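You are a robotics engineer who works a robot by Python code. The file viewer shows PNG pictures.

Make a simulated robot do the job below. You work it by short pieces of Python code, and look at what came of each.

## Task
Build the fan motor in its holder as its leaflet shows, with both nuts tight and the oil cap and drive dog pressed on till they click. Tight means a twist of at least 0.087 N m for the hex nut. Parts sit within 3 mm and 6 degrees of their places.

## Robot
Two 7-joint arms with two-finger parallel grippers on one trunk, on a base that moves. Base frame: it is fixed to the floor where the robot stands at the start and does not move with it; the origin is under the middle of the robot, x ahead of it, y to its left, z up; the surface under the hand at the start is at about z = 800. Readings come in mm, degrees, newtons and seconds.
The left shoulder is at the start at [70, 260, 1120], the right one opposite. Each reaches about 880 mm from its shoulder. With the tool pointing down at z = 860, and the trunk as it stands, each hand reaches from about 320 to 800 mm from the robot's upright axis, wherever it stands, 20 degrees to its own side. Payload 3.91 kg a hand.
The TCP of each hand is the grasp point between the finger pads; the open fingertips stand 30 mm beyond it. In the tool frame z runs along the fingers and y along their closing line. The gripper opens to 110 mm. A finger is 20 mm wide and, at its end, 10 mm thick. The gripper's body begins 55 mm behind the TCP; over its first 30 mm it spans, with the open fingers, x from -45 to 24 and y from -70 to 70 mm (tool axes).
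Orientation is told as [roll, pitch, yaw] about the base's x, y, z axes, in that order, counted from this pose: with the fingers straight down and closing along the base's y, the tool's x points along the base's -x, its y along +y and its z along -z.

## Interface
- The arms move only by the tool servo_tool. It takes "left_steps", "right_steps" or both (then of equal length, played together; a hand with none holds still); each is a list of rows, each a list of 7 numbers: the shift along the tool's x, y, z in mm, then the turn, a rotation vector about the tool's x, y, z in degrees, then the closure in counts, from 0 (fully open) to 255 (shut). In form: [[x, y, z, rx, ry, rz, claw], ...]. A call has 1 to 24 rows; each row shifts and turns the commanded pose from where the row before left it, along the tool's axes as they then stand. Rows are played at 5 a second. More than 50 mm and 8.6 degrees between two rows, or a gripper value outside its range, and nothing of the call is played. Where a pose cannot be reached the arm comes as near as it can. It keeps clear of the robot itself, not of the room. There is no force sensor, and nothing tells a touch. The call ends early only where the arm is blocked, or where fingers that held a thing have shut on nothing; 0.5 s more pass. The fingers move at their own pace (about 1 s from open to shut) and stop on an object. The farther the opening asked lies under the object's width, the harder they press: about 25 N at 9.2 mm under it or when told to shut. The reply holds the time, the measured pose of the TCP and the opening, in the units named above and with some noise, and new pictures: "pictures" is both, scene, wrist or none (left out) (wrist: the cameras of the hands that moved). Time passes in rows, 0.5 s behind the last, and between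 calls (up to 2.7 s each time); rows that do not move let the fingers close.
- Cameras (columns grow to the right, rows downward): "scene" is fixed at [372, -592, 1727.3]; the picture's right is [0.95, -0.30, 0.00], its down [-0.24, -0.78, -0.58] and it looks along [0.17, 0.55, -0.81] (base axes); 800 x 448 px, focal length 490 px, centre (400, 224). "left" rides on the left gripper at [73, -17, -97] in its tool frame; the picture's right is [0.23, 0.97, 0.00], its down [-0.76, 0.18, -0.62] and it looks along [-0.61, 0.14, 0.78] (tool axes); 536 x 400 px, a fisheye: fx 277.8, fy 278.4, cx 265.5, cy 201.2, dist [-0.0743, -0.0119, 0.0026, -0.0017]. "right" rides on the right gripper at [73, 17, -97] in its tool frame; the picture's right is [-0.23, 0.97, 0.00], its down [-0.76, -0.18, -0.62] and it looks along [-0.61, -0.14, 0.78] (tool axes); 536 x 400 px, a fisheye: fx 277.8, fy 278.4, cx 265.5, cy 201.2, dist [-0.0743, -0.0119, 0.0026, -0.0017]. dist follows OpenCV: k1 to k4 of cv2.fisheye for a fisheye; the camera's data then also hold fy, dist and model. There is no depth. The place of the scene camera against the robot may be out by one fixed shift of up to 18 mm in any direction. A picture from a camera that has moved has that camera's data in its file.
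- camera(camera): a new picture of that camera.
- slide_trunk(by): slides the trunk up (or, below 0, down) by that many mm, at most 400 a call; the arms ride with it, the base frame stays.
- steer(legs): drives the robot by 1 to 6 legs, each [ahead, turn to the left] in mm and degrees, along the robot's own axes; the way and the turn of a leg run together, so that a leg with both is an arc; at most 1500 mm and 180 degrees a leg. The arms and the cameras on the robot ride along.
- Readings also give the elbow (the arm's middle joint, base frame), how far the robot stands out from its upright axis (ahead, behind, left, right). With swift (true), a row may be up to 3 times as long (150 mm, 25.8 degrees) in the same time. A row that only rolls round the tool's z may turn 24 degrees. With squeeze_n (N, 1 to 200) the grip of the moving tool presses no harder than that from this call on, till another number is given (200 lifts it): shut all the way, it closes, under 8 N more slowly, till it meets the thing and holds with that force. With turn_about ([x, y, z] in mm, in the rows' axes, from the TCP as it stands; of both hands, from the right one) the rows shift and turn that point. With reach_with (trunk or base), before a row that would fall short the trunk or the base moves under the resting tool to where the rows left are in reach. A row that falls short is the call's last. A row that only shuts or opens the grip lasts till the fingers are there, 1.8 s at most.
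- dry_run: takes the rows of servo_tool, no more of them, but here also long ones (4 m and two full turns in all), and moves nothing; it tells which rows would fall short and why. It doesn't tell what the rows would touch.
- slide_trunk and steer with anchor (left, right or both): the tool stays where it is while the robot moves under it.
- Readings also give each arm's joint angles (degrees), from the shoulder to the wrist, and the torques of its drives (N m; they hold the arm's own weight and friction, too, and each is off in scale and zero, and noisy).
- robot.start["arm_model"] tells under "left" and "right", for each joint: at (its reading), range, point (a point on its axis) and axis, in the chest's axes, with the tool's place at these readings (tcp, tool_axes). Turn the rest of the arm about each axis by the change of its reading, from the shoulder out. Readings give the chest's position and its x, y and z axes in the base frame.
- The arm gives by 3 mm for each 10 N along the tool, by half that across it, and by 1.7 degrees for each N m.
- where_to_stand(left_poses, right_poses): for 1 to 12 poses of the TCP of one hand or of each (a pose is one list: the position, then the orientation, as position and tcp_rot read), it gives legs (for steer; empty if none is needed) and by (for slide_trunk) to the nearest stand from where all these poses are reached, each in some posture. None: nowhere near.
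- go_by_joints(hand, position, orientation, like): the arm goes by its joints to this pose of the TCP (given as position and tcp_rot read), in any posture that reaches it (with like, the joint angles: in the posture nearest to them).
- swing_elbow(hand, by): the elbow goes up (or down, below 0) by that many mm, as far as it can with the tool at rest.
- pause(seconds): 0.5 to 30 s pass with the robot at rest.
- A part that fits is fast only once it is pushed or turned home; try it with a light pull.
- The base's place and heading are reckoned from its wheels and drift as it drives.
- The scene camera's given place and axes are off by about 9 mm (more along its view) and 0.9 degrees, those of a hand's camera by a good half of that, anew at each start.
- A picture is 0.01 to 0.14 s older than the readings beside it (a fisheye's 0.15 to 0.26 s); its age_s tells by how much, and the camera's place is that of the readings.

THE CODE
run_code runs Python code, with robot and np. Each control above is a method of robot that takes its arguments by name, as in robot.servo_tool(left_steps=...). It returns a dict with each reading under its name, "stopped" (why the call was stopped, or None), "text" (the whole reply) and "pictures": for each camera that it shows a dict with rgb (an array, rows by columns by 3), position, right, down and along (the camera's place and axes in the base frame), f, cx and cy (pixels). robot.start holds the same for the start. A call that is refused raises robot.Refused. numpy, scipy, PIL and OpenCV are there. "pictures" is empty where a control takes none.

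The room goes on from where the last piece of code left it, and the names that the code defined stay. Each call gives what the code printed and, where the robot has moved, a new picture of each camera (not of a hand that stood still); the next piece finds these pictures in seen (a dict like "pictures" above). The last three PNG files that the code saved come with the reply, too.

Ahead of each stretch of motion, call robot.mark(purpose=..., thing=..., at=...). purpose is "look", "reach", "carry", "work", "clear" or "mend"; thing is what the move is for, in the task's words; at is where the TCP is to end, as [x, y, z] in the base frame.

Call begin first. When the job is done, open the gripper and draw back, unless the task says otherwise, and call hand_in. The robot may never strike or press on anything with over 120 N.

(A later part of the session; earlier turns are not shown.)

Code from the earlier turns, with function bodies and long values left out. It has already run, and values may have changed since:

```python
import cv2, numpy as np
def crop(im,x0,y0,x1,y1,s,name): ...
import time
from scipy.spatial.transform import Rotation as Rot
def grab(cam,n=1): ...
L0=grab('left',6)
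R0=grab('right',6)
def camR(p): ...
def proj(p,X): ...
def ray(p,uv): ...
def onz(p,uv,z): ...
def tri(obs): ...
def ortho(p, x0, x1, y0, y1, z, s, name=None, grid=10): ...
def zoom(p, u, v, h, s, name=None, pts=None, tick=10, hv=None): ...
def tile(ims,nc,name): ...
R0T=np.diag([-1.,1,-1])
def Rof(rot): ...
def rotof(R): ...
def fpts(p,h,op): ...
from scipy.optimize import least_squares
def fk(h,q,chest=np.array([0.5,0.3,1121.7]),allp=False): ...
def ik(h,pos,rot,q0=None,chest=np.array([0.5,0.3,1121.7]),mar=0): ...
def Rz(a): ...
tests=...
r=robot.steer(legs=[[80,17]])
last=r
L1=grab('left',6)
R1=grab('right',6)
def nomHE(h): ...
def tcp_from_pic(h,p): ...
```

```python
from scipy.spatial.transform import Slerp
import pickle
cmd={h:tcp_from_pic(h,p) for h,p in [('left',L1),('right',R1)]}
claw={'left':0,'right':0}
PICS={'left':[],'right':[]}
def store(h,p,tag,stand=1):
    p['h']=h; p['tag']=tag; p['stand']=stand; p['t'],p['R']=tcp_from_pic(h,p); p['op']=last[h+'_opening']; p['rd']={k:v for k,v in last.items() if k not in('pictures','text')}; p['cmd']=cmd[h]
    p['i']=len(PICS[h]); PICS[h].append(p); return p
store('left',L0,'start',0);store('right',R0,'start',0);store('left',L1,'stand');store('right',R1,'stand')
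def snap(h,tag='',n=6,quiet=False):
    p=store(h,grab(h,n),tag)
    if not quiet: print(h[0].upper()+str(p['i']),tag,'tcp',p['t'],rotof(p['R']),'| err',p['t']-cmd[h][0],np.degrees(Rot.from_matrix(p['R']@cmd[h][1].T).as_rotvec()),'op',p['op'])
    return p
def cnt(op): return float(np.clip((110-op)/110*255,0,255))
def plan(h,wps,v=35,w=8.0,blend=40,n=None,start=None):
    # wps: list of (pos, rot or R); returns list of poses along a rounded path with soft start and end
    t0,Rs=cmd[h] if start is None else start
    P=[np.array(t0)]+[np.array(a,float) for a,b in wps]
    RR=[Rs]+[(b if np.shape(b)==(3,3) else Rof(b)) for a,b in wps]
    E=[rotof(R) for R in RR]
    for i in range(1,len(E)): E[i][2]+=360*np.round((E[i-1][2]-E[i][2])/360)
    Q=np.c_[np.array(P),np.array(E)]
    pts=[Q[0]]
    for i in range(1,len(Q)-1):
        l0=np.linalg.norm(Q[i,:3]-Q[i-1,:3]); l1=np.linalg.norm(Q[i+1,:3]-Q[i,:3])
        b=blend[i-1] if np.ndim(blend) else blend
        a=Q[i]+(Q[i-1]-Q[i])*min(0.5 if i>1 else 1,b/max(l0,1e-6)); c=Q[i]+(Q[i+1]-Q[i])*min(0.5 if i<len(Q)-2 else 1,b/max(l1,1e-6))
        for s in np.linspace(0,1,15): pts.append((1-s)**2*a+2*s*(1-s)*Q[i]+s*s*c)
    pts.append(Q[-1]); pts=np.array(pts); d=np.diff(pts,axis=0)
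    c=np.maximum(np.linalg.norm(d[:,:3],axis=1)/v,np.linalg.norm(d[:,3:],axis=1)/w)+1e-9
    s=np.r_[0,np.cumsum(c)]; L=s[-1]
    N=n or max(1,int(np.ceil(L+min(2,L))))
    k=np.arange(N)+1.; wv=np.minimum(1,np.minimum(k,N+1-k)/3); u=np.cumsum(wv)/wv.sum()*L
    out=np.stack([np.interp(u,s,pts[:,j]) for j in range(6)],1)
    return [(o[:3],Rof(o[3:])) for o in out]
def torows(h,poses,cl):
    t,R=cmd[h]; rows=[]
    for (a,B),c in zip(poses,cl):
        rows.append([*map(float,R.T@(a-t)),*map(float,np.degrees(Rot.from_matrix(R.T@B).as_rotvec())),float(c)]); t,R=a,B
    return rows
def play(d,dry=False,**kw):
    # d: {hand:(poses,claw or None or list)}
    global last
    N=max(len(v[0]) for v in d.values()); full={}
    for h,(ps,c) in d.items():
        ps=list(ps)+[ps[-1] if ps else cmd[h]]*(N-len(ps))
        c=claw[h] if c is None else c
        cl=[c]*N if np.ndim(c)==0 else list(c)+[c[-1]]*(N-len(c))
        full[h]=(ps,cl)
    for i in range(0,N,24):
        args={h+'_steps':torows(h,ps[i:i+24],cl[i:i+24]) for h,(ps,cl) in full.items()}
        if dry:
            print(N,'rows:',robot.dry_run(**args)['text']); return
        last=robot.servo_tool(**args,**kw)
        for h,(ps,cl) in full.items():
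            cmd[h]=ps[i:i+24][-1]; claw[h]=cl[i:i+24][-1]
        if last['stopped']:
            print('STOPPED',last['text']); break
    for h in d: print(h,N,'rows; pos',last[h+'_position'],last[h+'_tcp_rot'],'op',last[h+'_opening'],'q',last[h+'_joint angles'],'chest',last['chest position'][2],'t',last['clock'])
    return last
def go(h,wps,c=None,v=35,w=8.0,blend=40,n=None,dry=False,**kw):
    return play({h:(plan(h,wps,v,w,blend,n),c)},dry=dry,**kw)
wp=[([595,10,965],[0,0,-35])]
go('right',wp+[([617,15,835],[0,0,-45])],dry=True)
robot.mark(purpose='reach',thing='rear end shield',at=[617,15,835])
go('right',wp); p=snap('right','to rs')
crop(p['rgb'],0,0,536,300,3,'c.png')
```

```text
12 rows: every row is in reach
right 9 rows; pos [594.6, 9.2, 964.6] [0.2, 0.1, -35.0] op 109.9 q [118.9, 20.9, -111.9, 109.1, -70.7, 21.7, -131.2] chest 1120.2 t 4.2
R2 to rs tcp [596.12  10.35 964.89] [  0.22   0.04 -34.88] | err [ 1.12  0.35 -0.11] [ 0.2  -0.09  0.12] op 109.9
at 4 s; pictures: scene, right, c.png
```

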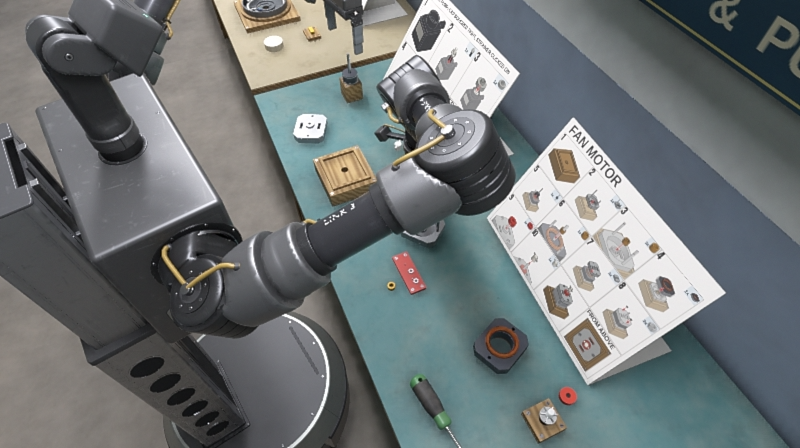

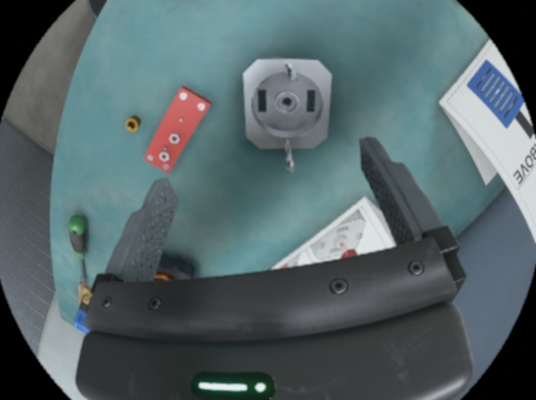

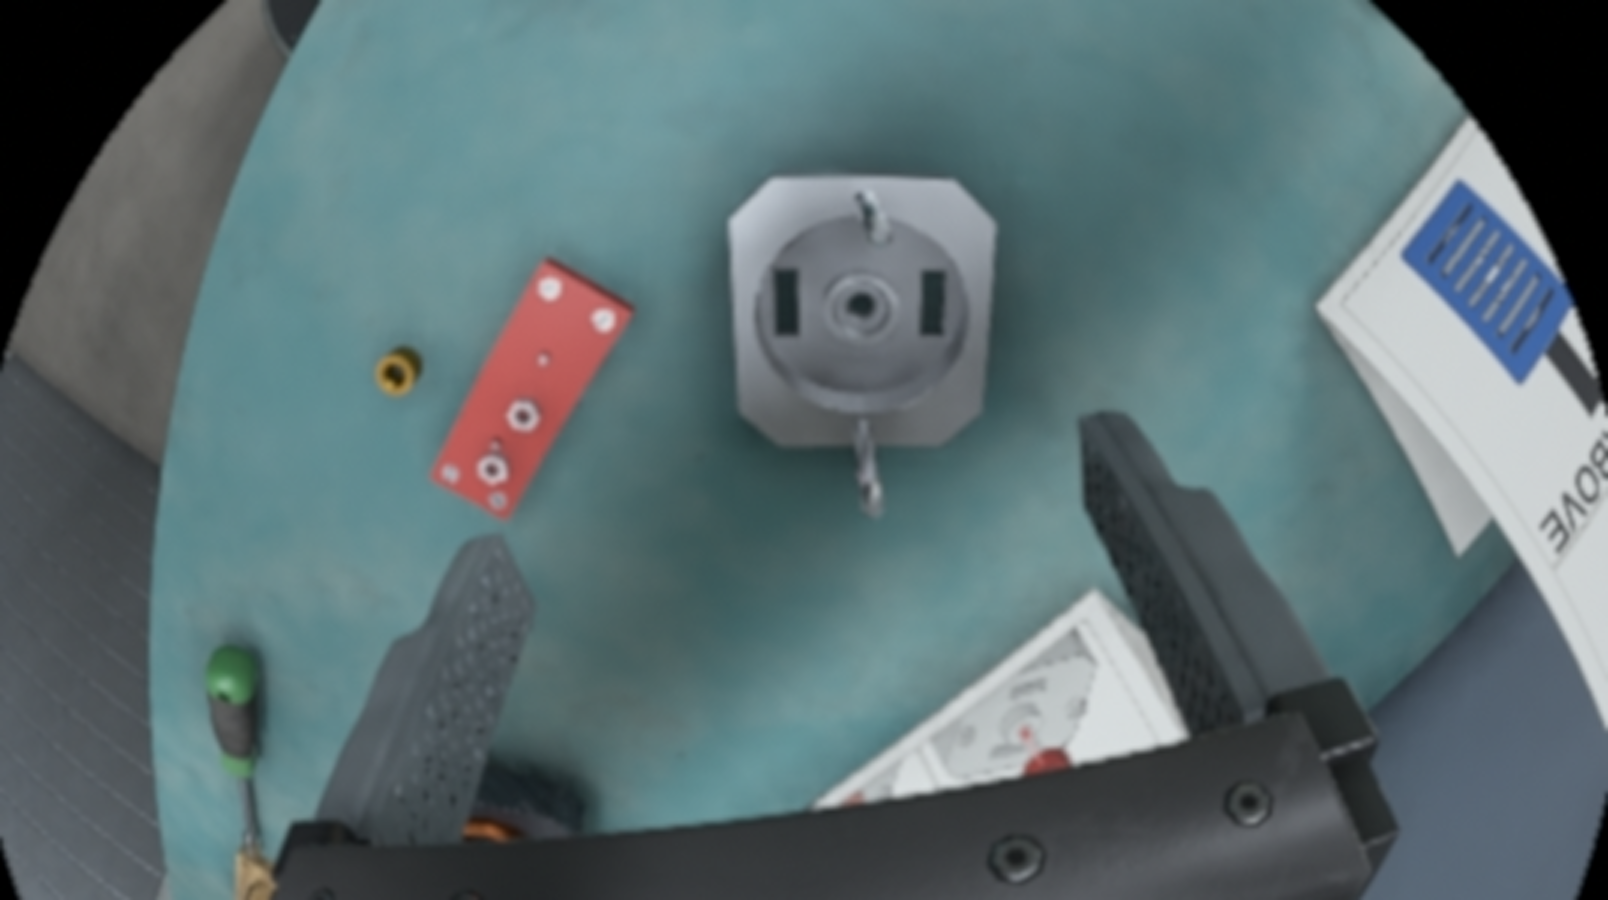

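```python
src=r'''
from scipy.ndimage import map_coordinates
import scipy.sparse as sp
PAR={}; PRI={}
def par(k,v,s,keep=False):
    if not(keep and k in PAR): PAR[k]=float(v)
    PRI[k]=(float(v),float(s))
class Rec(dict):
    def __init__(s,d): super().__init__(d); s.used=set()
    def __getitem__(s,k): s.used.add(k); return dict.__getitem__(s,k)
def rv(a):
    return cv2.Rodrigues(np.radians(np.array(a,float)))[0]
def six(P,n): return np.array([P[n+'.x'],P[n+'.y'],P[n+'.z']]),rv([P[n+'.a'],P[n+'.b'],P[n+'.c']])
def par6(n,st,sr,v=(0,0,0,0,0,0),keep=False):
    st=np.broadcast_to(st,3); sr=np.broadcast_to(sr,3)
    for k,s,x in zip('xyzabc',list(st)+list(sr),v): par(n+'.'+k,x,s,keep)
def vname(p): return p['h'][0].upper()+str(p['i'])
def tool(P,p):
    t,R=p['t'],p['R']
    dt,dR=six(P,vname(p)); t=t+dt; R=dR@R
    if p['stand']==0:
        a,B=six(P,'st0'); t=B@t+a; R=B@R
    if p['h']=='left':
        a,B=six(P,'LR'); c=np.array([486,220,900.]); t=B@(t-c)+c+a; R=B@R
    return t,R
def HE(P,h):
    Rc,tc=nomHE(h); dt,dR=six(P,'he'+h); return dR@Rc,tc+dt
def cam(P,p):
    q={k:p[k] for k in ('rgb','f','cx','cy','fy','dist','model') if k in p}
    if p['h']=='scene':
        dt,dR=six(P,'scene'); C=p['position']+dt; R=dR@camR(p)
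    else:
        t,Rt=tool(P,p); Rc,tc=HE(P,p['h']); C=t+Rt@tc; R=Rt@Rc
        s=1+P['f'+p['h']]/100; q['f']=p['f']*s; q['fy']=p['fy']*s
        q['cx']=p['cx']+P['cx'+p['h']]; q['cy']=p['cy']+P['cy'+p['h']]
        q['dist']=p['dist']+np.array([P['k'+p['h']]/100,0,0,0])
    q['position']=C; q['right'],q['down'],q['along']=R.T
    return q
POSE={}   # name -> function(P,p) -> (t,R)
SHAPE={}  # name -> (curves(P,c_local,p), inside(P,X,p))
def wpose(n,x,y,yaw,zf,sxy=20,syaw=20,tilt=0):
    par(n+'.x',x,sxy);par(n+'.y',y,sxy);par(n+'.c',yaw,syaw)
    if tilt:
        par(n+'.a',0,tilt);par(n+'.b',0,tilt)
        POSE[n]=lambda P,p:(np.array([P[n+'.x'],P[n+'.y'],zf(P)]),rv([P[n+'.a'],P[n+'.b'],0])@rv([0,0,P[n+'.c']]))
    else: POSE[n]=lambda P,p:(np.array([P[n+'.x'],P[n+'.y'],zf(P)]),rv([0,0,P[n+'.c']]))
def hrel(P,n):
    # held part in the upright tool frame (base axes at yaw 0)
    return np.array([P[n+'.x'],P[n+'.y'],P[n+'.z']]),rv([P[n+'.a'],P[n+'.b'],0])@rv([0,0,P[n+'.c']])
def hpose(n,v,st,sr):
    par6(n,st,sr,v)
    def f(P,p):
        t,R=tool(P,p); U=R@R0T; a,B=hrel(P,n); return t+U@a,U@B
    POSE[n]=f
POSE['tool']=lambda P,p:tool(P,p)
def seg(a,b,n,m=0.12):
    a=np.array(a,float);b=np.array(b,float); s=np.linspace(m,1-m,n)[:,None]
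    return a+(b-a)*s,np.tile((b-a)/np.linalg.norm(b-a),(n,1))
def circ(c,r,z,n):
    a=(np.arange(n)+.5)*2*np.pi/n
    return np.c_[c[0]+r*np.cos(a),c[1]+r*np.sin(a),np.full(n,z)],np.c_[-np.sin(a),np.cos(a),np.zeros(n)]
def cat(l): return np.vstack([a for a,b in l]),np.vstack([b for a,b in l])
def poly(V,z,ns,m=0.12):
    ns=np.resize(ns,len(V))
    return cat([seg([*V[i],z],[*V[(i+1)%len(V)],z],ns[i],m if ns[i]>4 else 0.28) for i in range(len(V))])
def verts(V,z0,z1,n): return cat([seg([*v,z0],[*v,z1],n,0.25) for v in V])
def sil(c,r,z0,z1,n,C):
    d=C[:2]-np.array(c); D=np.linalg.norm(d); a=np.arctan2(d[1],d[0]); b=np.arccos(min(1,r/D))
    return verts([np.array(c)+r*np.array([np.cos(a+s*b),np.sin(a+s*b)]) for s in(-1,1)],z0-(z1-z0)*.25,z1+(z1-z0)*.25,n)
def rect(L,W,c=(0,0)): return np.array([[L,W],[-L,W],[-L,-W],[L,-W]])/2+np.array(c)
def octa(L,W,c): a,b=L/2,W/2; return np.array([[a,-b+c],[a,b-c],[a-c,b],[-a+c,b],[-a,b-c],[-a,-b+c],[-a+c,-b],[a-c,-b]])
EPS=0.35
def inoct(X,L,W,c,z0,z1):
    x,y,z=np.abs(X[...,0]),np.abs(X[...,1]),X[...,2]
    return (x<L/2-EPS)&(y<W/2-EPS)&(x+y<L/2+W/2-c-EPS)&(z>z0+EPS)&(z<z1-EPS)
def incyl(X,c,r,z0,z1,e=EPS): return (np.hypot(X[...,0]-c[0],X[...,1]-c[1])<r-e)&(X[...,2]>z0+e)&(X[...,2]<z1-e)
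O=(0,0)
BODY={'left':[(0,400),(20,300),(48,240),(68,226),(110,245),(200,270),(330,285),(430,280),(450,330),(470,400)],
      'right':[(60,400),(78,320),(92,270),(160,276),(260,266),(360,247),(420,226),(450,218),(472,275),(490,400)]}
MASK={}
for h in BODY:
    m=np.zeros((400,536),np.uint8); cv2.circle(m,(266,201),262,1,-1); cv2.fillPoly(m,[np.array(BODY[h])],0); m[:4]=0; m[:,:4]=0; m[:,-4:]=0; MASK[h]=m
def world_curves(P,p,ob,q=None):
    sh,po=ob; q=q or cam(P,p); t,R=POSE[po](P,p)
    cs=SHAPE[sh][0](P,R.T@(q['position']-t),p)
    X,T=cat(list(cs.values())); names=np.concatenate([[k]*len(v[0]) for k,v in cs.items()])
    return X@R.T+t,T@R.T,names
def hidden(P,p,X,q,skip=None):
    d=q['position']-X; D=np.linalg.norm(d,axis=1,keepdims=True); d/=D
    s=np.r_[np.arange(0.5,30,0.5),np.arange(30,100,1.),np.arange(100,700,3.)]
    Y=X[:,None]+d[:,None]*np.minimum(s[None],D)[...,None]; hid=np.zeros(len(X),bool)
    for sh,po in p['objs']+p.get('occ',[]):
        if (sh,po)==skip: continue
        t,R=POSE[po](P,p); hid|=SHAPE[sh][1](P,(Y-t)@R,p).any(1)
    return hid
def measure(p,r=3,gmin=3.0,only=None):
    P=PAR; q=cam(P,p); im=p['rgb'].astype(np.float32); p.setdefault('M',{})
    for ob in list(p['M']):
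        if ob not in p['objs']: del p['M'][ob]
    allv=[]; tmp={}
    for ob in p['objs']:
        X,T,names=world_curves(P,p,ob,q); uv=proj(q,X); tn=proj(q,X+0.1*T)-uv; tl=np.linalg.norm(tn,axis=1,keepdims=True); tn/=tl+1e-12
        n=np.c_[-tn[:,1],tn[:,0]]; H,W=im.shape[:2]
        ok=(uv[:,0]>4)&(uv[:,0]<W-5)&(uv[:,1]>4)&(uv[:,1]<H-5)&((X-q['position'])@q['along']>0.3*np.linalg.norm(X-q['position'],axis=1))
        D=np.linalg.norm(X-q['position'],axis=1)
        ok&=tl[:,0]>0.1*q['f']/D*0.12
        mk=p.get('mask',MASK.get(p['h']))
        if mk is not None:
            ii=np.where(ok)[0]; ok[ii]=mk[uv[ii,1].round().astype(int),uv[ii,0].round().astype(int)]>0
        ii=np.where(ok)[0]
        if len(ii): ok[ii]=~hidden(P,p,X[ii],q)
        allv.append((uv[ok],n[ok],np.array([str(ob)+a for a in names[ok]])))
        for dd in [(2.5,0),(-2.5,0),(0,2.5),(0,-2.5)]:
            ii=np.where(ok)[0]
            if len(ii) and p['h']!='scene' and (only is None or ob[0] in only or ob[1] in only):
                ok[ii]=~hidden(P,p,q['position']+ray(q,uv[ii]+dd)*(D[ii,None]-6),q,skip=ob)
        for s in p.get('skip',[])+SKIP: ok&=~np.array([(ob[0]+'.'+a)==s for a in names])
        tmp[ob]=(uv,tn,n,ok,names)
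    AU=np.vstack([a for a,b,c in allv]); AN=np.vstack([b for a,b,c in allv]); AC=np.concatenate([c for a,b,c in allv])
    for ob,(uv,tn,n,ok,names) in tmp.items():
        if only is not None and ob[0] not in only and ob[1] not in only: continue
        ii=np.where(ok)[0]
        if not len(ii): p['M'].pop(ob,None); continue
        d=AU[None]-uv[ii,None]; dn=np.abs((d*n[ii,None]).sum(-1)); dt=np.abs((d*tn[ii,None]).sum(-1))
        other=(AC[None]!=np.array([str(ob)+a for a in names[ii]])[:,None])&(np.abs(n[ii]@AN.T)>0.85)&(dt<5)
        near=np.where(other,dn,99).min(1)
        s=np.arange(-r-1,r+1.01,0.25)
        U=uv[ii,None,None]+n[ii,None,None]*s[None,:,None,None]+tn[ii,None,None]*np.array([-1,0,1.])[None,None,:,None]
        U=U.astype(np.float32)
        pr=cv2.remap(im,U[...,0].reshape(len(ii),-1),U[...,1].reshape(len(ii),-1),cv2.INTER_CUBIC).reshape(len(ii),len(s),3,3).mean(2)
        g=np.linalg.norm(pr[:,6:]-pr[:,:-6],axis=-1)/1.5/1.73; ss=s[3:-3]
        pk=(g[:,1:-1]>=g[:,2:])&(g[:,1:-1]>g[:,:-2])
        sc=np.where(pk,g[:,1:-1]*np.exp(-0.5*(ss[1:-1]/np.minimum(r*0.7,np.maximum(near*0.4,0.5))[:,None])**2),0); j=sc.argmax(1)+1; k=np.arange(len(ii))
        a,b,c=g[k,j-1],g[k,j],g[k,j+1]; off=ss[j]+0.25*0.5*(a-c)/(a-2*b+c-1e-9)
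        good=(sc.max(1)>0)&(b>gmin)&(near>NEAR[p['h']])
        sg=np.hypot(0.25,2.0/np.maximum(b,0.1))*np.where(near<2*NEAR[p['h']],1.6,1)
        p['M'][ob]=dict(i=ii[good],e=(uv[ii]+n[ii]*off[:,None])[good],n=n[ii][good],s=sg[good],names=names[ii][good])
        if not good.any(): del p['M'][ob]
NEAR={'left':1.8,'right':2.4,'scene':1.5}; SKIP=[]
def resid(P,p,ob):
    m=p['M'][ob]; q=cam(P,p); X=world_curves(P,p,ob,q)[0][m['i']]
    return ((proj(q,X)-m['e'])*m['n']).sum(1)/m['s']
COV={}
def solve(views,free=None,it=3,c=1.5):
    blocks=[]
    for p in views:
        for ob in p['M']:
            R=Rec(PAR); resid(R,p,ob); blocks.append((p,ob,[k for k in R.used if PRI[k][1]>0 and (free is None or free(k))]))
    keys=sorted({k for b in blocks for k in b[2]}); ix={k:i for i,k in enumerate(keys)}
    for _ in range(it):
        A=np.diag([1/PRI[k][1]**2 for k in keys]); b=np.array([(PRI[k][0]-PAR[k])/PRI[k][1]**2 for k in keys]); rs=[]
        for p,ob,ks in blocks:
            r=resid(PAR,p,ob); rs.append(r)
            if not ks: continue
            J=np.zeros((len(r),len(ks)))
            for j,k in enumerate(ks):
                v=PAR[k]; PAR[k]=v+1e-3; J[:,j]=(resid(PAR,p,ob)-r)/1e-3; PAR[k]=v
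            w=1/(1+(r/c)**2)*p.get('w',0.5); i=[ix[k] for k in ks]
            A[np.ix_(i,i)]+=J.T@(J*w[:,None]); b[i]-=J.T@(w*r)
        Ci=np.linalg.inv(A); d=Ci@b
        for k in keys: PAR[k]+=d[ix[k]]; COV[k]=np.sqrt(Ci[ix[k],ix[k]])
    r=np.concatenate(rs); return len(r),round(float(np.median(np.abs(r))),2)
def fit(views,rs=(4,2.5,1.5),free=None,only=None,it=2):
    for r in rs:
        for p in views: measure(p,r,only=only)
        o=solve(views,free,it,c=max(1.2,r*0.9))
    print('fit',o)
def show(*pre):
    for a in pre: print(a,' '.join('%s=%.2f(%.2f)'%(k[len(a):].lstrip('.'),PAR[k],COV.get(k,0)) for k in PAR if k==a or k.startswith(a+'.')))
def view(p,ob=None,name=None,size=700,pad=8,box=None,raw=False):
    q=cam(PAR,p); V=[]; E=[]; B=[]
    for o in p['objs']:
        X=world_curves(PAR,p,o,q)[0]
        if ob is None or o[0] in np.atleast_1d(ob) or o[1] in np.atleast_1d(ob): B.append(proj(q,X))
        V.append(proj(q,X[~hidden(PAR,p,X,q)]))
        if o in p.get('M',{}): E.append(p['M'][o]['e'])
    if box is None:
        B=np.clip(np.vstack(B),0,p['rgb'].shape[1::-1]); c=(B.min(0)+B.max(0))/2; h=(B.max(0)-B.min(0)).max()/2+pad
    else: c,h=box[:2],box[2]
    return zoom(q,c[0],c[1],h,size/2/h,name,pts=None if raw else [np.vstack(V)]+([np.vstack(E)] if E else []),tick=10 if h<60 else 20)
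def addview(p,objs,st=0.15,sr=0.04,fing=True,sop=0.2):
    p['objs']=list(objs); p['M']={}
    if p['h']!='scene':
        par6(vname(p),st,sr); par(vname(p)+'.op',p['op'],sop)
        if fing: p['objs'].append(('fing','tool'))
        else: p['occ']=[('fing','tool')]
    return p
def rstat(p):
    for ob,m in p['M'].items():
        r=resid(PAR,p,ob)*m['s']
        print(vname(p),ob,' '.join('%s:%d %.2f/%.2f'%(n,(m['names']==n).sum(),np.median(r[m['names']==n]),np.median(np.abs(r[m['names']==n]))) for n in dict.fromkeys(m['names'])))
'''
open('fitlib.py','w').write(src); exec(src)
for h in ['left','right']:
    par6('he'+h,4,0.5); par('f'+h,0,0.15); par('cx'+h,0,0.5); par('cy'+h,0,0.5); par('k'+h,0,0.1)
par6('scene',12,0.8); par6('st0',[3,3,0.2],[0.03,0.03,0.4]); par6('LR',0.5,0.05)
par('table',800,5)
# fingers
par('fg.w',20,0.2); par('fg.tip',30,0.05)
def c_fing(P,C,p):
    o=P[vname(p)+'.op']/2; w=P['fg.w']/2; z=P['fg.tip']; d={}
    for s,n in((-1,'m'),(1,'p')):
        d['tip'+n]=seg([-w,s*o,z],[w,s*o,z],10,0.15); d['far'+n]=seg([-w,s*o,z],[-w,s*o,-25],20,0.06); d['end'+n]=seg([w,s*(o+1),z],[w,s*(o+4),z],3,0.1)
    return d
def i_fing(P,X,p):
    o=P[vname(p)+'.op']/2; y=np.abs(X[...,1])-o; z=X[...,2]
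    return (np.abs(X[...,0])<10-EPS)&(y>EPS)&(z<30-EPS)&(z>-70)&(y<np.where(z>3,11,18))
SHAPE['fing']=(c_fing,i_fing)
# rear shield
for k,v,s in [('L',90,4),('W',78,4),('c',12,3),('H',18,3),('r',32,3),('fl',4,2),('br',12,2),('bz',11,3),('cr',9,2),('cz',8,3),('hr',4.5,1),('sl',22,3),('sw',8,2),('sy',24,3),('sx',37.5,2),('sr',2.6,0.5),('sz',78,8)]: par('RS.'+k,v,s)
def c_rs(P,C,p):
    g=lambda k:P['RS.'+k]; V=octa(g('L'),g('W'),g('c'))
    return dict(top=poly(V,g('H'),[14,4]),bot=poly(V,0,[14,4]),rec=circ(O,g('r'),g('H'),48),boss=circ(O,g('br'),g('bz'),24),cb=circ(O,g('cr'),g('bz'),20),hole=circ(O,g('hr'),g('cz'),12),
      slot=cat([poly(rect(g('sl'),g('sw'),(0,s*g('sy'))),g('fl'),[6,2]) for s in(-1,1)]),
      stud=cat([sil((s*g('sx'),0),g('sr'),g('H')+3,g('sz')-3,10,C) for s in(-1,1)]),stop=cat([circ((s*g('sx'),0),g('sr'),g('sz'),10) for s in(-1,1)]))
def i_rs(P,X,p):
    g=lambda k:P['RS.'+k]
    return (inoct(X,g('L'),g('W'),g('c'),0,g('H'))&~incyl(X,O,g('r'),g('fl'),99,-EPS))|(incyl(X,O,g('br'),0,g('bz'))&~incyl(X,O,g('cr'),g('cz'),99,-EPS))|incyl(X,(g('sx'),0),g('sr'),0,g('sz'))|incyl(X,(-g('sx'),0),g('sr'),0,g('sz'))
SHAPE['rs']=(c_rs,i_rs)
TZ=lambda P:P['table']
wpose('rs0',617,15,-47,TZ)
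# holder
for k,v,s in [('L',130,6),('W',116,6),('H',42,6),('l',94,4),('w',82,4),('h',47,6),('t',6,2),('hr',8,2),('sx',58,4),('sy',51,4),('sr',4,1)]: par('HO.'+k,v,s)
def c_ho(P,C,p):
    g=lambda k:P['HO.'+k]; V=rect(g('L'),g('W'))
    return dict(top=poly(V,g('H'),20),bot=poly(V,0,16),ver=verts(V,0,g('H'),5),rim=poly(rect(g('l'),g('w')),g('h'),16),rimb=poly(rect(g('l'),g('w')),g('H'),16),
      out=poly(rect(g('l')+2*g('t'),g('w')+2*g('t')),g('h'),16),outb=poly(rect(g('l')+2*g('t'),g('w')+2*g('t')),g('H'),16),hole=circ(O,g('hr'),g('H'),24),
      scr=cat([circ(v,g('sr'),g('H')+0.3,10) for v in rect(2*g('sx'),2*g('sy'))]))
def i_ho(P,X,p):
    g=lambda k:P['HO.'+k]
    return inoct(X,g('L'),g('W'),0,0,g('H'))|(inoct(X,g('l')+2*g('t'),g('w')+2*g('t'),0,0,g('h'))&~inoct(X,g('l')+4*EPS,g('w')+4*EPS,0,0,99))
SHAPE['ho']=(c_ho,i_ho); wpose('ho0',486,220,-84,TZ)
# nut plate
for k,v,s in [('L',102,5),('W',37,4),('H',4,2)]: par('PL.'+k,v,s)
SHAPE['pl']=(lambda P,C,p:dict(top=poly(rect(P['PL.L'],P['PL.W']),P['PL.H'],[20,8]),bot=poly(rect(P['PL.L'],P['PL.W']),0,[20,8])),lambda P,X,p:inoct(X,P['PL.L'],P['PL.W'],0,0,P['PL.H']))
wpose('pl0',548,-87,-84,TZ)
# spacers
for k,v,s in [('r',8.5,1),('h',4.5,1),('H',12,3)]: par('SP.'+k,v,s)
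SHAPE['sp']=(lambda P,C,p:dict(top=circ(O,P['SP.r'],P['SP.H'],28),hole=circ(O,P['SP.h'],P['SP.H'],18),bot=circ(O,P['SP.r'],0,28),sil=sil(O,P['SP.r'],0,P['SP.H'],3,C)),lambda P,X,p:incyl(X,O,P['SP.r'],0,P['SP.H'])&~incyl(X,O,P['SP.h'],-9,99,-EPS))
wpose('spR0',503,-108,0,TZ,syaw=0); wpose('spL0',623,360,0,TZ,syaw=0)
base=[('ho','ho0'),('pl','pl0'),('sp','spR0'),('sp','spL0'),('rs','rs0')]
RP=PICS['right']; LP=PICS['left']
for p in RP+LP: addview(p,base)
# first guess of the hand cameras from the fingertip corners
for h,p,uv in [('left',L0,[(160.2,141.8),(159.6,171.5),(358.8,181.2),(346.8,206.3)]),('right',R0,[(166.3,177.3),(178.4,201.8),(359.3,138.3),(361,168.3)])]:
    Xt=np.array([[10,-55,30],[-10,-55,30],[10,55,30],[-10,55,30.]])
    def f(x):
        for k,v in zip('xyzabc',x): PAR['he'+h+'.'+k]=v
        return np.r_[((proj(cam(PAR,p),Xt@p['R'].T+p['t'])-uv)/0.5).ravel(),x[:3]/3,x[3:]/0.3]
    s=least_squares(f,np.zeros(6)); f(s.x); print(h,s.x,s.fun[:8]*.5)
tile([view(RP[2],'rs'),view(RP[1],'rs'),view(RP[1],'ho'),view(LP[0],'rs')],2,'a.png')
tile([view(RP[2],'pl'),view(RP[0],'pl'),view(RP[0],'ho'),view(LP[0],'ho')],2,'b.png')
```

```text
left [ 6.07  1.95  3.83 -0.02 -0.01  0.07] [ 0.29 -0.9   0.03  0.95  0.5  -0.89 -0.82  0.83]
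right [ 5.49  2.89 -0.62  0.05 -0.04 -0.25] [-0.34 -0.79  0.58  0.96 -0.04 -0.7  -0.13  0.54]
at 4 s; pictures: a.png, b.png
```

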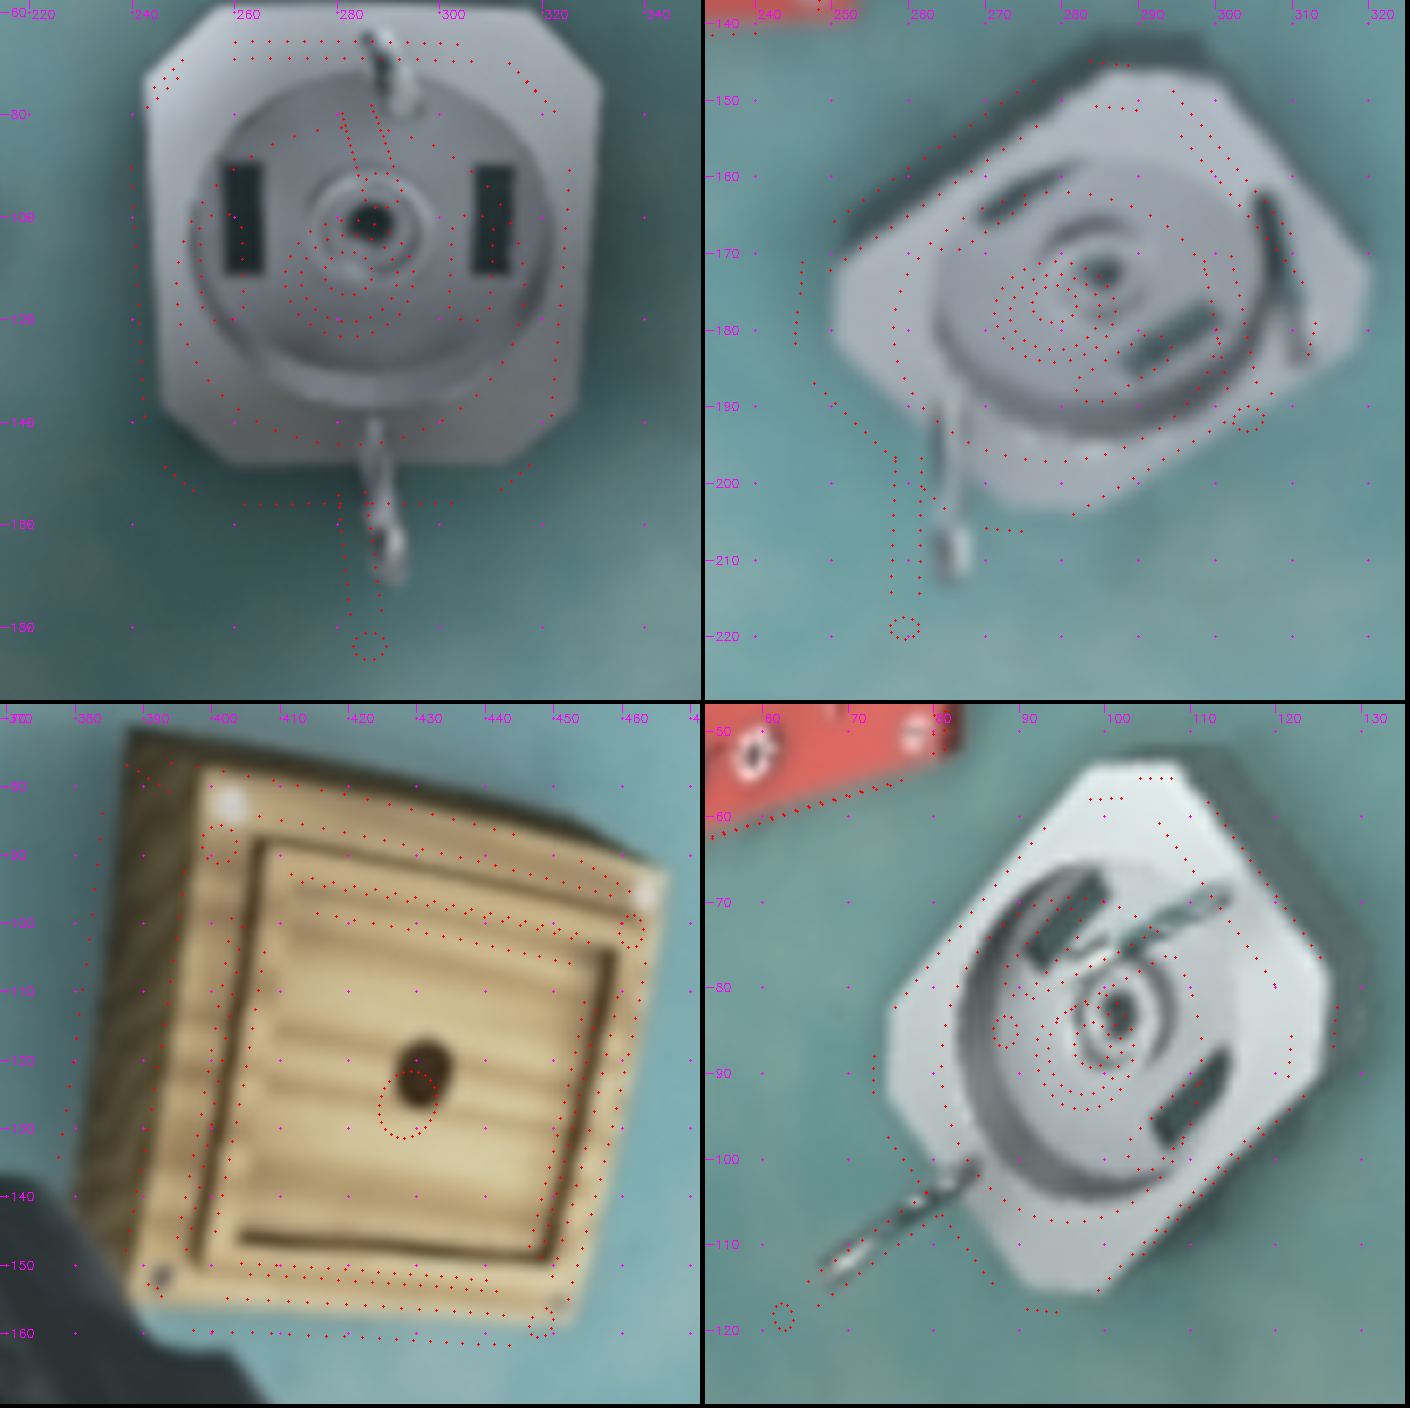

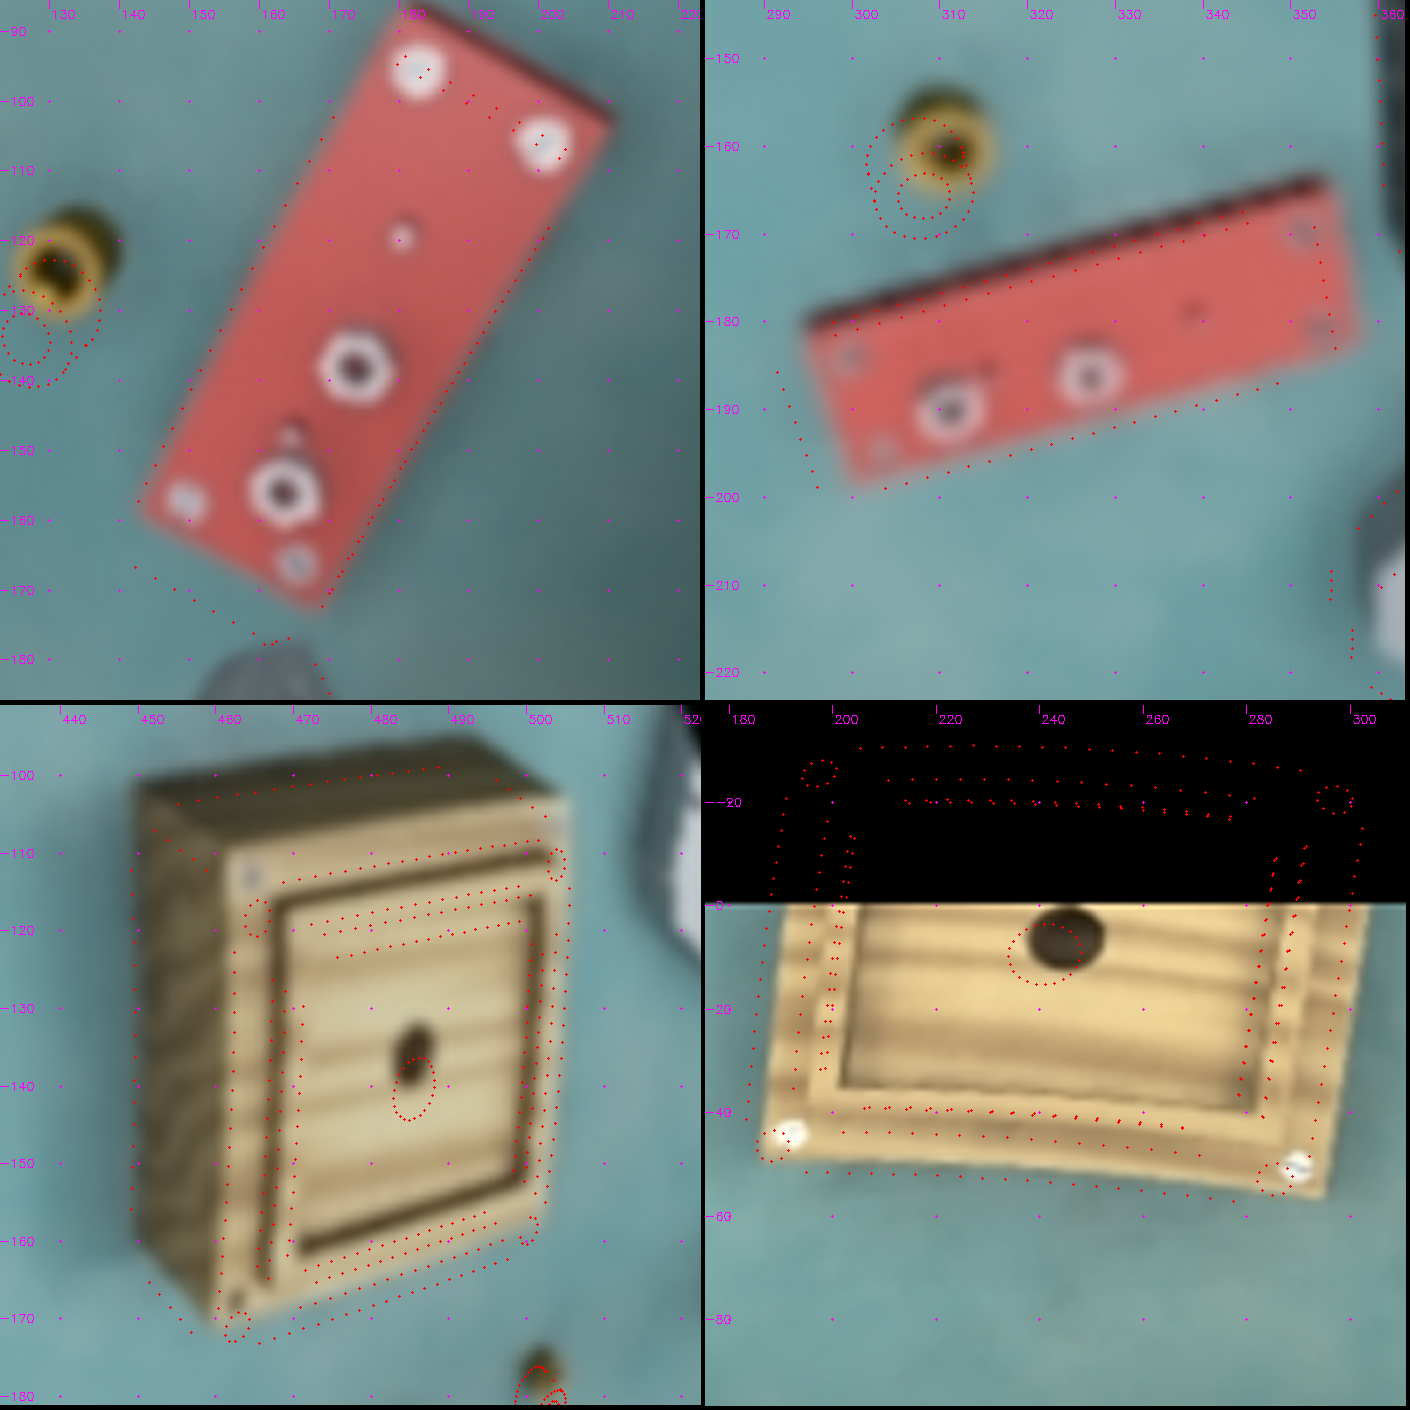

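```python
def initfit(C,free=None):
    # C: list of (p,posename,func(P)->local point,uv)
    def res(P):
        o=[]
        for p,po,f,uv in C:
            t,R=POSE[po](P,p); o.append((proj(cam(P,p),R@np.array(f(P),float)+t)-uv)/0.5)
        return np.concatenate(o)
    R=Rec(PAR); res(R); ks=[k for k in R.used if PRI[k][1]>0 and (free is None or free(k))]
    def f(x):
        for k,v in zip(ks,x): PAR[k]=v
        return np.r_[res(PAR),[(PAR[k]-PRI[k][0])/PRI[k][1] for k in ks]]
    x=np.array([PAR[k] for k in ks])
    for _ in range(4):
        r=f(x); J=np.stack([(f(x+1e-3*e)-r)/1e-3 for e in np.eye(len(x))],1); x=x-np.linalg.lstsq(J,r,rcond=None)[0]
    print('init',np.round(f(x)[:2*len(C)]*.5,1))
for h in ['left','right']:
    for k in 'xyzabc': PAR['he'+h+'.'+k]=0
rsc=lambda P:(0,0,P['RS.cz']); hoc=lambda P:(0,0,P['HO.H']); spc=lambda P:(0,0,P['SP.H'])
rsv=lambda i:(lambda P:(*octa(P['RS.L'],P['RS.W'],P['RS.c'])[i],P['RS.H']))
hov=lambda a,b,top=1:(lambda P:(a*P['HO.L']/2,b*P['HO.W']/2,P['HO.H']*top))
plv=lambda a,b:(lambda P:(a*P['PL.L']/2,b*P['PL.W']/2,P['PL.H']))
stt=lambda s:(lambda P:(s*P['RS.sx'],0,P['RS.sz']))
C=[(RP[2],'rs0',rsc,(286.8,101.3)),(RP[1],'rs0',rsc,(285.3,172.8)),(LP[0],'rs0',rsc,(101.8,83.2)),
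(RP[2],'rs0',rsv(0),(259.5,148)),(RP[2],'rs0',rsv(1),(313.5,148)),(RP[2],'rs0',rsv(2),(327,136.5)),(RP[2],'rs0',rsv(3),(331.8,74)),(RP[2],'rs0',rsv(6),(242,73)),
(RP[1],'rs0',rsv(7),(250,172)),(RP[1],'rs0',rsv(6),(286,146.5)),(RP[1],'rs0',rsv(4),(320.5,171)),
(LP[0],'rs0',rsv(6),(98.5,54)),(LP[0],'rs0',rsv(2),(99.5,116)),
(RP[2],'rs0',stt(1),(290.3,168.3)),(RP[1],'rs0',stt(1),(265.5,210.8)),(LP[0],'rs0',stt(1),(68,113)),(LP[0],'rs0',stt(-1),(113.5,69.5)),
(RP[0],'ho0',hoc,(485.4,136.1)),(RP[1],'ho0',hoc,(431,122)),(LP[0],'ho0',hoc,(245,6.3)),
(RP[1],'ho0',hov(1,-1),(398.5,77.2)),(RP[1],'ho0',hov(1,-1,0),(388,71.5)),(RP[1],'ho0',hov(-1,1),(452.5,159)),(RP[1],'ho0',hov(-1,-1),(467,92.7)),
(RP[0],'ho0',hov(1,-1),(461,109.5)),(RP[0],'ho0',hov(1,-1,0),(449.3,100.5)),(LP[0],'ho0',hov(1,1),(186,49)),(LP[0],'ho0',hov(-1,1),(295.5,56.5)),
(RP[2],'pl0',plv(1,-1),(142.5,158.5)),(RP[2],'pl0',plv(1,1),(168.5,173.5)),(RP[2],'pl0',plv(-1,1),(210.5,104)),(RP[0],'pl0',plv(1,1),(300.3,199)),(RP[0],'pl0',plv(-1,1),(358.8,182.2)),(RP[0],'pl0',plv(-1,-1),(354.5,165.5)),
(RP[2],'spR0',spc,(131.3,124.8)),(RP[0],'spR0',spc,(311,160.6)),(LP[0],'spR0',spc,(56.9,28.2)),(RP[1],'spR0',spc,(201,100)),
(LP[0],'spL0',spc,(322.2,120.6)),(LP[1],'spL0',spc,(195.3,94.4)),(RP[0],'spL0',spc,(502.6,177.8))]
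initfit(C)
show('heleft','heright','st0','table','rs0','ho0','RS','HO')
for h in ['left','right']: par('fg'+h+'.x',-5,5); par('fg'+h+'.y',-2,5); par('fg'+h+'.z',-1,5)
par('fg.w',19,2); par('fg.w2',20,0.5)
def c_fing(P,C,p):
    o=P[vname(p)+'.op']/2; w=P['fg.w']/2; w2=P['fg.w2']/2; z=30; d={}; n='fg'+p['h']; D=np.array([P[n+'.x'],P[n+'.y'],P[n+'.z']])
    for s,n in((-1,'m'),(1,'p')):
        d['tip'+n]=seg(D+[-w,s*o,z],D+[w,s*o,z],10,0.15); d['far'+n]=seg(D+[-w,s*o,z],D+[-w2,s*o,-25],20,0.06); d['end'+n]=seg(D+[w,s*(o+1),z],D+[w,s*(o+4),z],3,0.1)
    return d
def i_fing(P,X,p):
    n='fg'+p['h']; X=X-np.array([P[n+'.x'],P[n+'.y'],P[n+'.z']])
    o=P[vname(p)+'.op']/2; y=np.abs(X[...,1])-o; z=X[...,2]
    return (np.abs(X[...,0])<10-EPS)&(y>EPS)&(z<30-EPS)&(z>-70)&(y<np.where(z>8,11,19))
SHAPE['fing']=(c_fing,i_fing)
C=[]
for h,p,uv in [('left',L0,[(160.2,141.8),(159.6,171.5),(358.8,181.2),(346.8,206.3)]),('right',R0,[(166.3,177.3),(178.4,201.8),(359.3,138.3),(361,168.3)])]:
    for (a,b),u in zip([(1,-1),(-1,-1),(1,1),(-1,1)],uv):
        C.append((p,'tool',(lambda P,a=a,b=b,h=h:(a*P['fg.w']/2+P['fg'+h+'.x'],b*55+P['fg'+h+'.y'],30+P['fg'+h+'.z'])),u))
initfit(C,lambda k:k.startswith('fg'))
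t=time.time(); fit(RP+LP,(3,2,1.5)); print(time.time()-t)
show('heleft','heright','fgleft','fgright','fg','st0','table','rs0','ho0','RS','HO','SP','PL','R1','R2')
tile([view(RP[2],'rs'),view(RP[1],'rs'),view(RP[1],'ho'),view(LP[0],'rs')],2,'a.png')
tile([view(RP[2],box=(150,210,50)),view(RP[2],box=(380,175,50)),view(RP[0],'ho'),view(LP[0],'ho')],2,'b.png')
```

```text
init [-0.2 -0.2  0.4  0.6  0.4  0.2  0.8  0.5  0.  -0.2  0.7 -0.8 -0.1 -0.8 -0.  -0.1  2.  -0.3  1.1  0.1  0.8  1.8  0.6 -0.2  0.8  0.3 -0.4  0.3 -4.8 -2.3  2.6
  0.4 -5.1 -0.3  0.2 -0.1 -0.2  0.3  0.9 -0.   0.1  0.2 -0.9 -0.7 -0.2 -0.1 -0.4  0.2  0.5  0.1 -0.4  0.1  0.3 -0.2 -0.3  0.1  0.1  0.5 -0.2  0.   0.   0.1
  0.5 -0.4 -0.6  0.5  0.6 -0.7 -0.5  1.   0.   0.4  0.4 -0.6  0.9 -0.1 -0.6 -0.2  0.5  0.2  0.1  0. ]
heleft x=-1.49(0.00) y=-3.52(0.00) z=-1.30(0.00) a=-1.27(0.00) b=0.88(0.00) c=-0.10(0.00)
heright x=6.01(0.00) y=0.46(0.00) z=-1.06(0.00) a=-0.30(0.00) b=0.10(0.00) c=-0.10(0.00)
st0 x=-1.73(0.00) y=1.17(0.00) z=0.02(0.00) a=0.01(0.00) b=-0.00(0.00) c=-0.09(0.00)
table =796.28(0.00)
rs0 x=613.04(0.00) y=23.84(0.00) c=-46.46(0.00)
ho0 x=480.98(0.00) y=226.32(0.00) c=-83.88(0.00)
RS L=93.68(0.00) W=82.02(0.00) c=13.88(0.00) H=17.10(0.00) r=32.00(0.00) fl=4.00(0.00) br=12.00(0.00) bz=11.00(0.00) cr=9.00(0.00) cz=5.72(0.00) hr=4.50(0.00) sl=22.00(0.00) sw=8.00(0.00) sy=24.00(0.00) sx=50.26(0.00) sr=2.60(0.00) sz=51.60(0.00)
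HO L=134.62(0.00) W=121.13(0.00) H=38.94(0.00) l=94.00(0.00) w=82.00(0.00) h=47.00(0.00) t=6.00(0.00) hr=8.00(0.00) sx=58.00(0.00) sy=51.00(0.00) sr=4.00(0.00)
init [ 0.1  0.6 -0.3  1.   0.3 -1.  -0.  -0.8  0.1  0.6  0.2  0.7 -0.  -0.2 -0.1 -1. ]
fit (1776, 0.48)
4.491790771484375
heleft x=2.12(1.11) y=-1.10(1.86) z=1.45(2.13) a=-0.53(0.10) b=0.33(0.17) c=-0.07(0.09)
heright x=3.46(0.87) y=0.20(0.79) z=-1.99(2.09) a=0.15(0.09) b=0.01(0.13) c=-0.31(0.08)
fgleft x=-3.06(0.96) y=-1.29(1.87) z=-1.75(2.12)
fgright x=-1.74(0.73) y=-2.73(0.69) z=-1.21(2.07)
fg w=19.04(0.10) tip=30.00(0.00) w2=19.72(0.24)
st0 x=0.85(0.67) y=0.02(0.91) z=0.25(0.19) a=0.01(0.03) b=-0.05(0.03) c=0.10(0.06)
table =797.97(2.27)
rs0 x=613.90(0.48) y=21.04(0.66) c=-46.25(0.12)
ho0 x=482.03(0.63) y=223.88(1.27) c=-83.53(0.09)
RS L=92.86(0.40) W=80.62(0.36) c=13.22(0.17) H=18.51(0.27) r=33.59(0.15) fl=3.37(0.36) br=12.01(0.18) bz=11.89(0.80) cr=9.00(2.00) cz=6.67(0.60) hr=4.16(0.16) sl=23.63(0.26) sw=7.75(0.16) sy=24.13(0.13) sx=46.59(0.27) sr=2.56(0.10) sz=56.41(0.47)
HO L=133.26(0.54) W=120.95(0.49) H=39.08(0.25) l=95.47(0.51) w=81.94(0.45) h=46.46(0.32) t=6.46(0.18) hr=8.24(0.10) sx=59.38(0.25) sy=53.18(0.24) sr=3.56(0.08)
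SP r=8.25(0.14) h=4.27(0.15) H=8.62(0.53)
PL L=101.83(0.50) W=38.07(0.37) H=5.22(0.47)
R1 x=0.05(0.15) y=-0.08(0.15) z=-0.15(0.14) a=-0.03(0.03) b=0.01(0.04) c=-0.05(0.04) op=109.94(0.13)
R2 x=0.00(0.15) y=0.01(0.15) z=0.05(0.15) a=-0.01(0.04) b=0.00(0.04) c=0.02(0.04) op=109.89(0.13)
at 4 s; pictures: a.png, b.png
```

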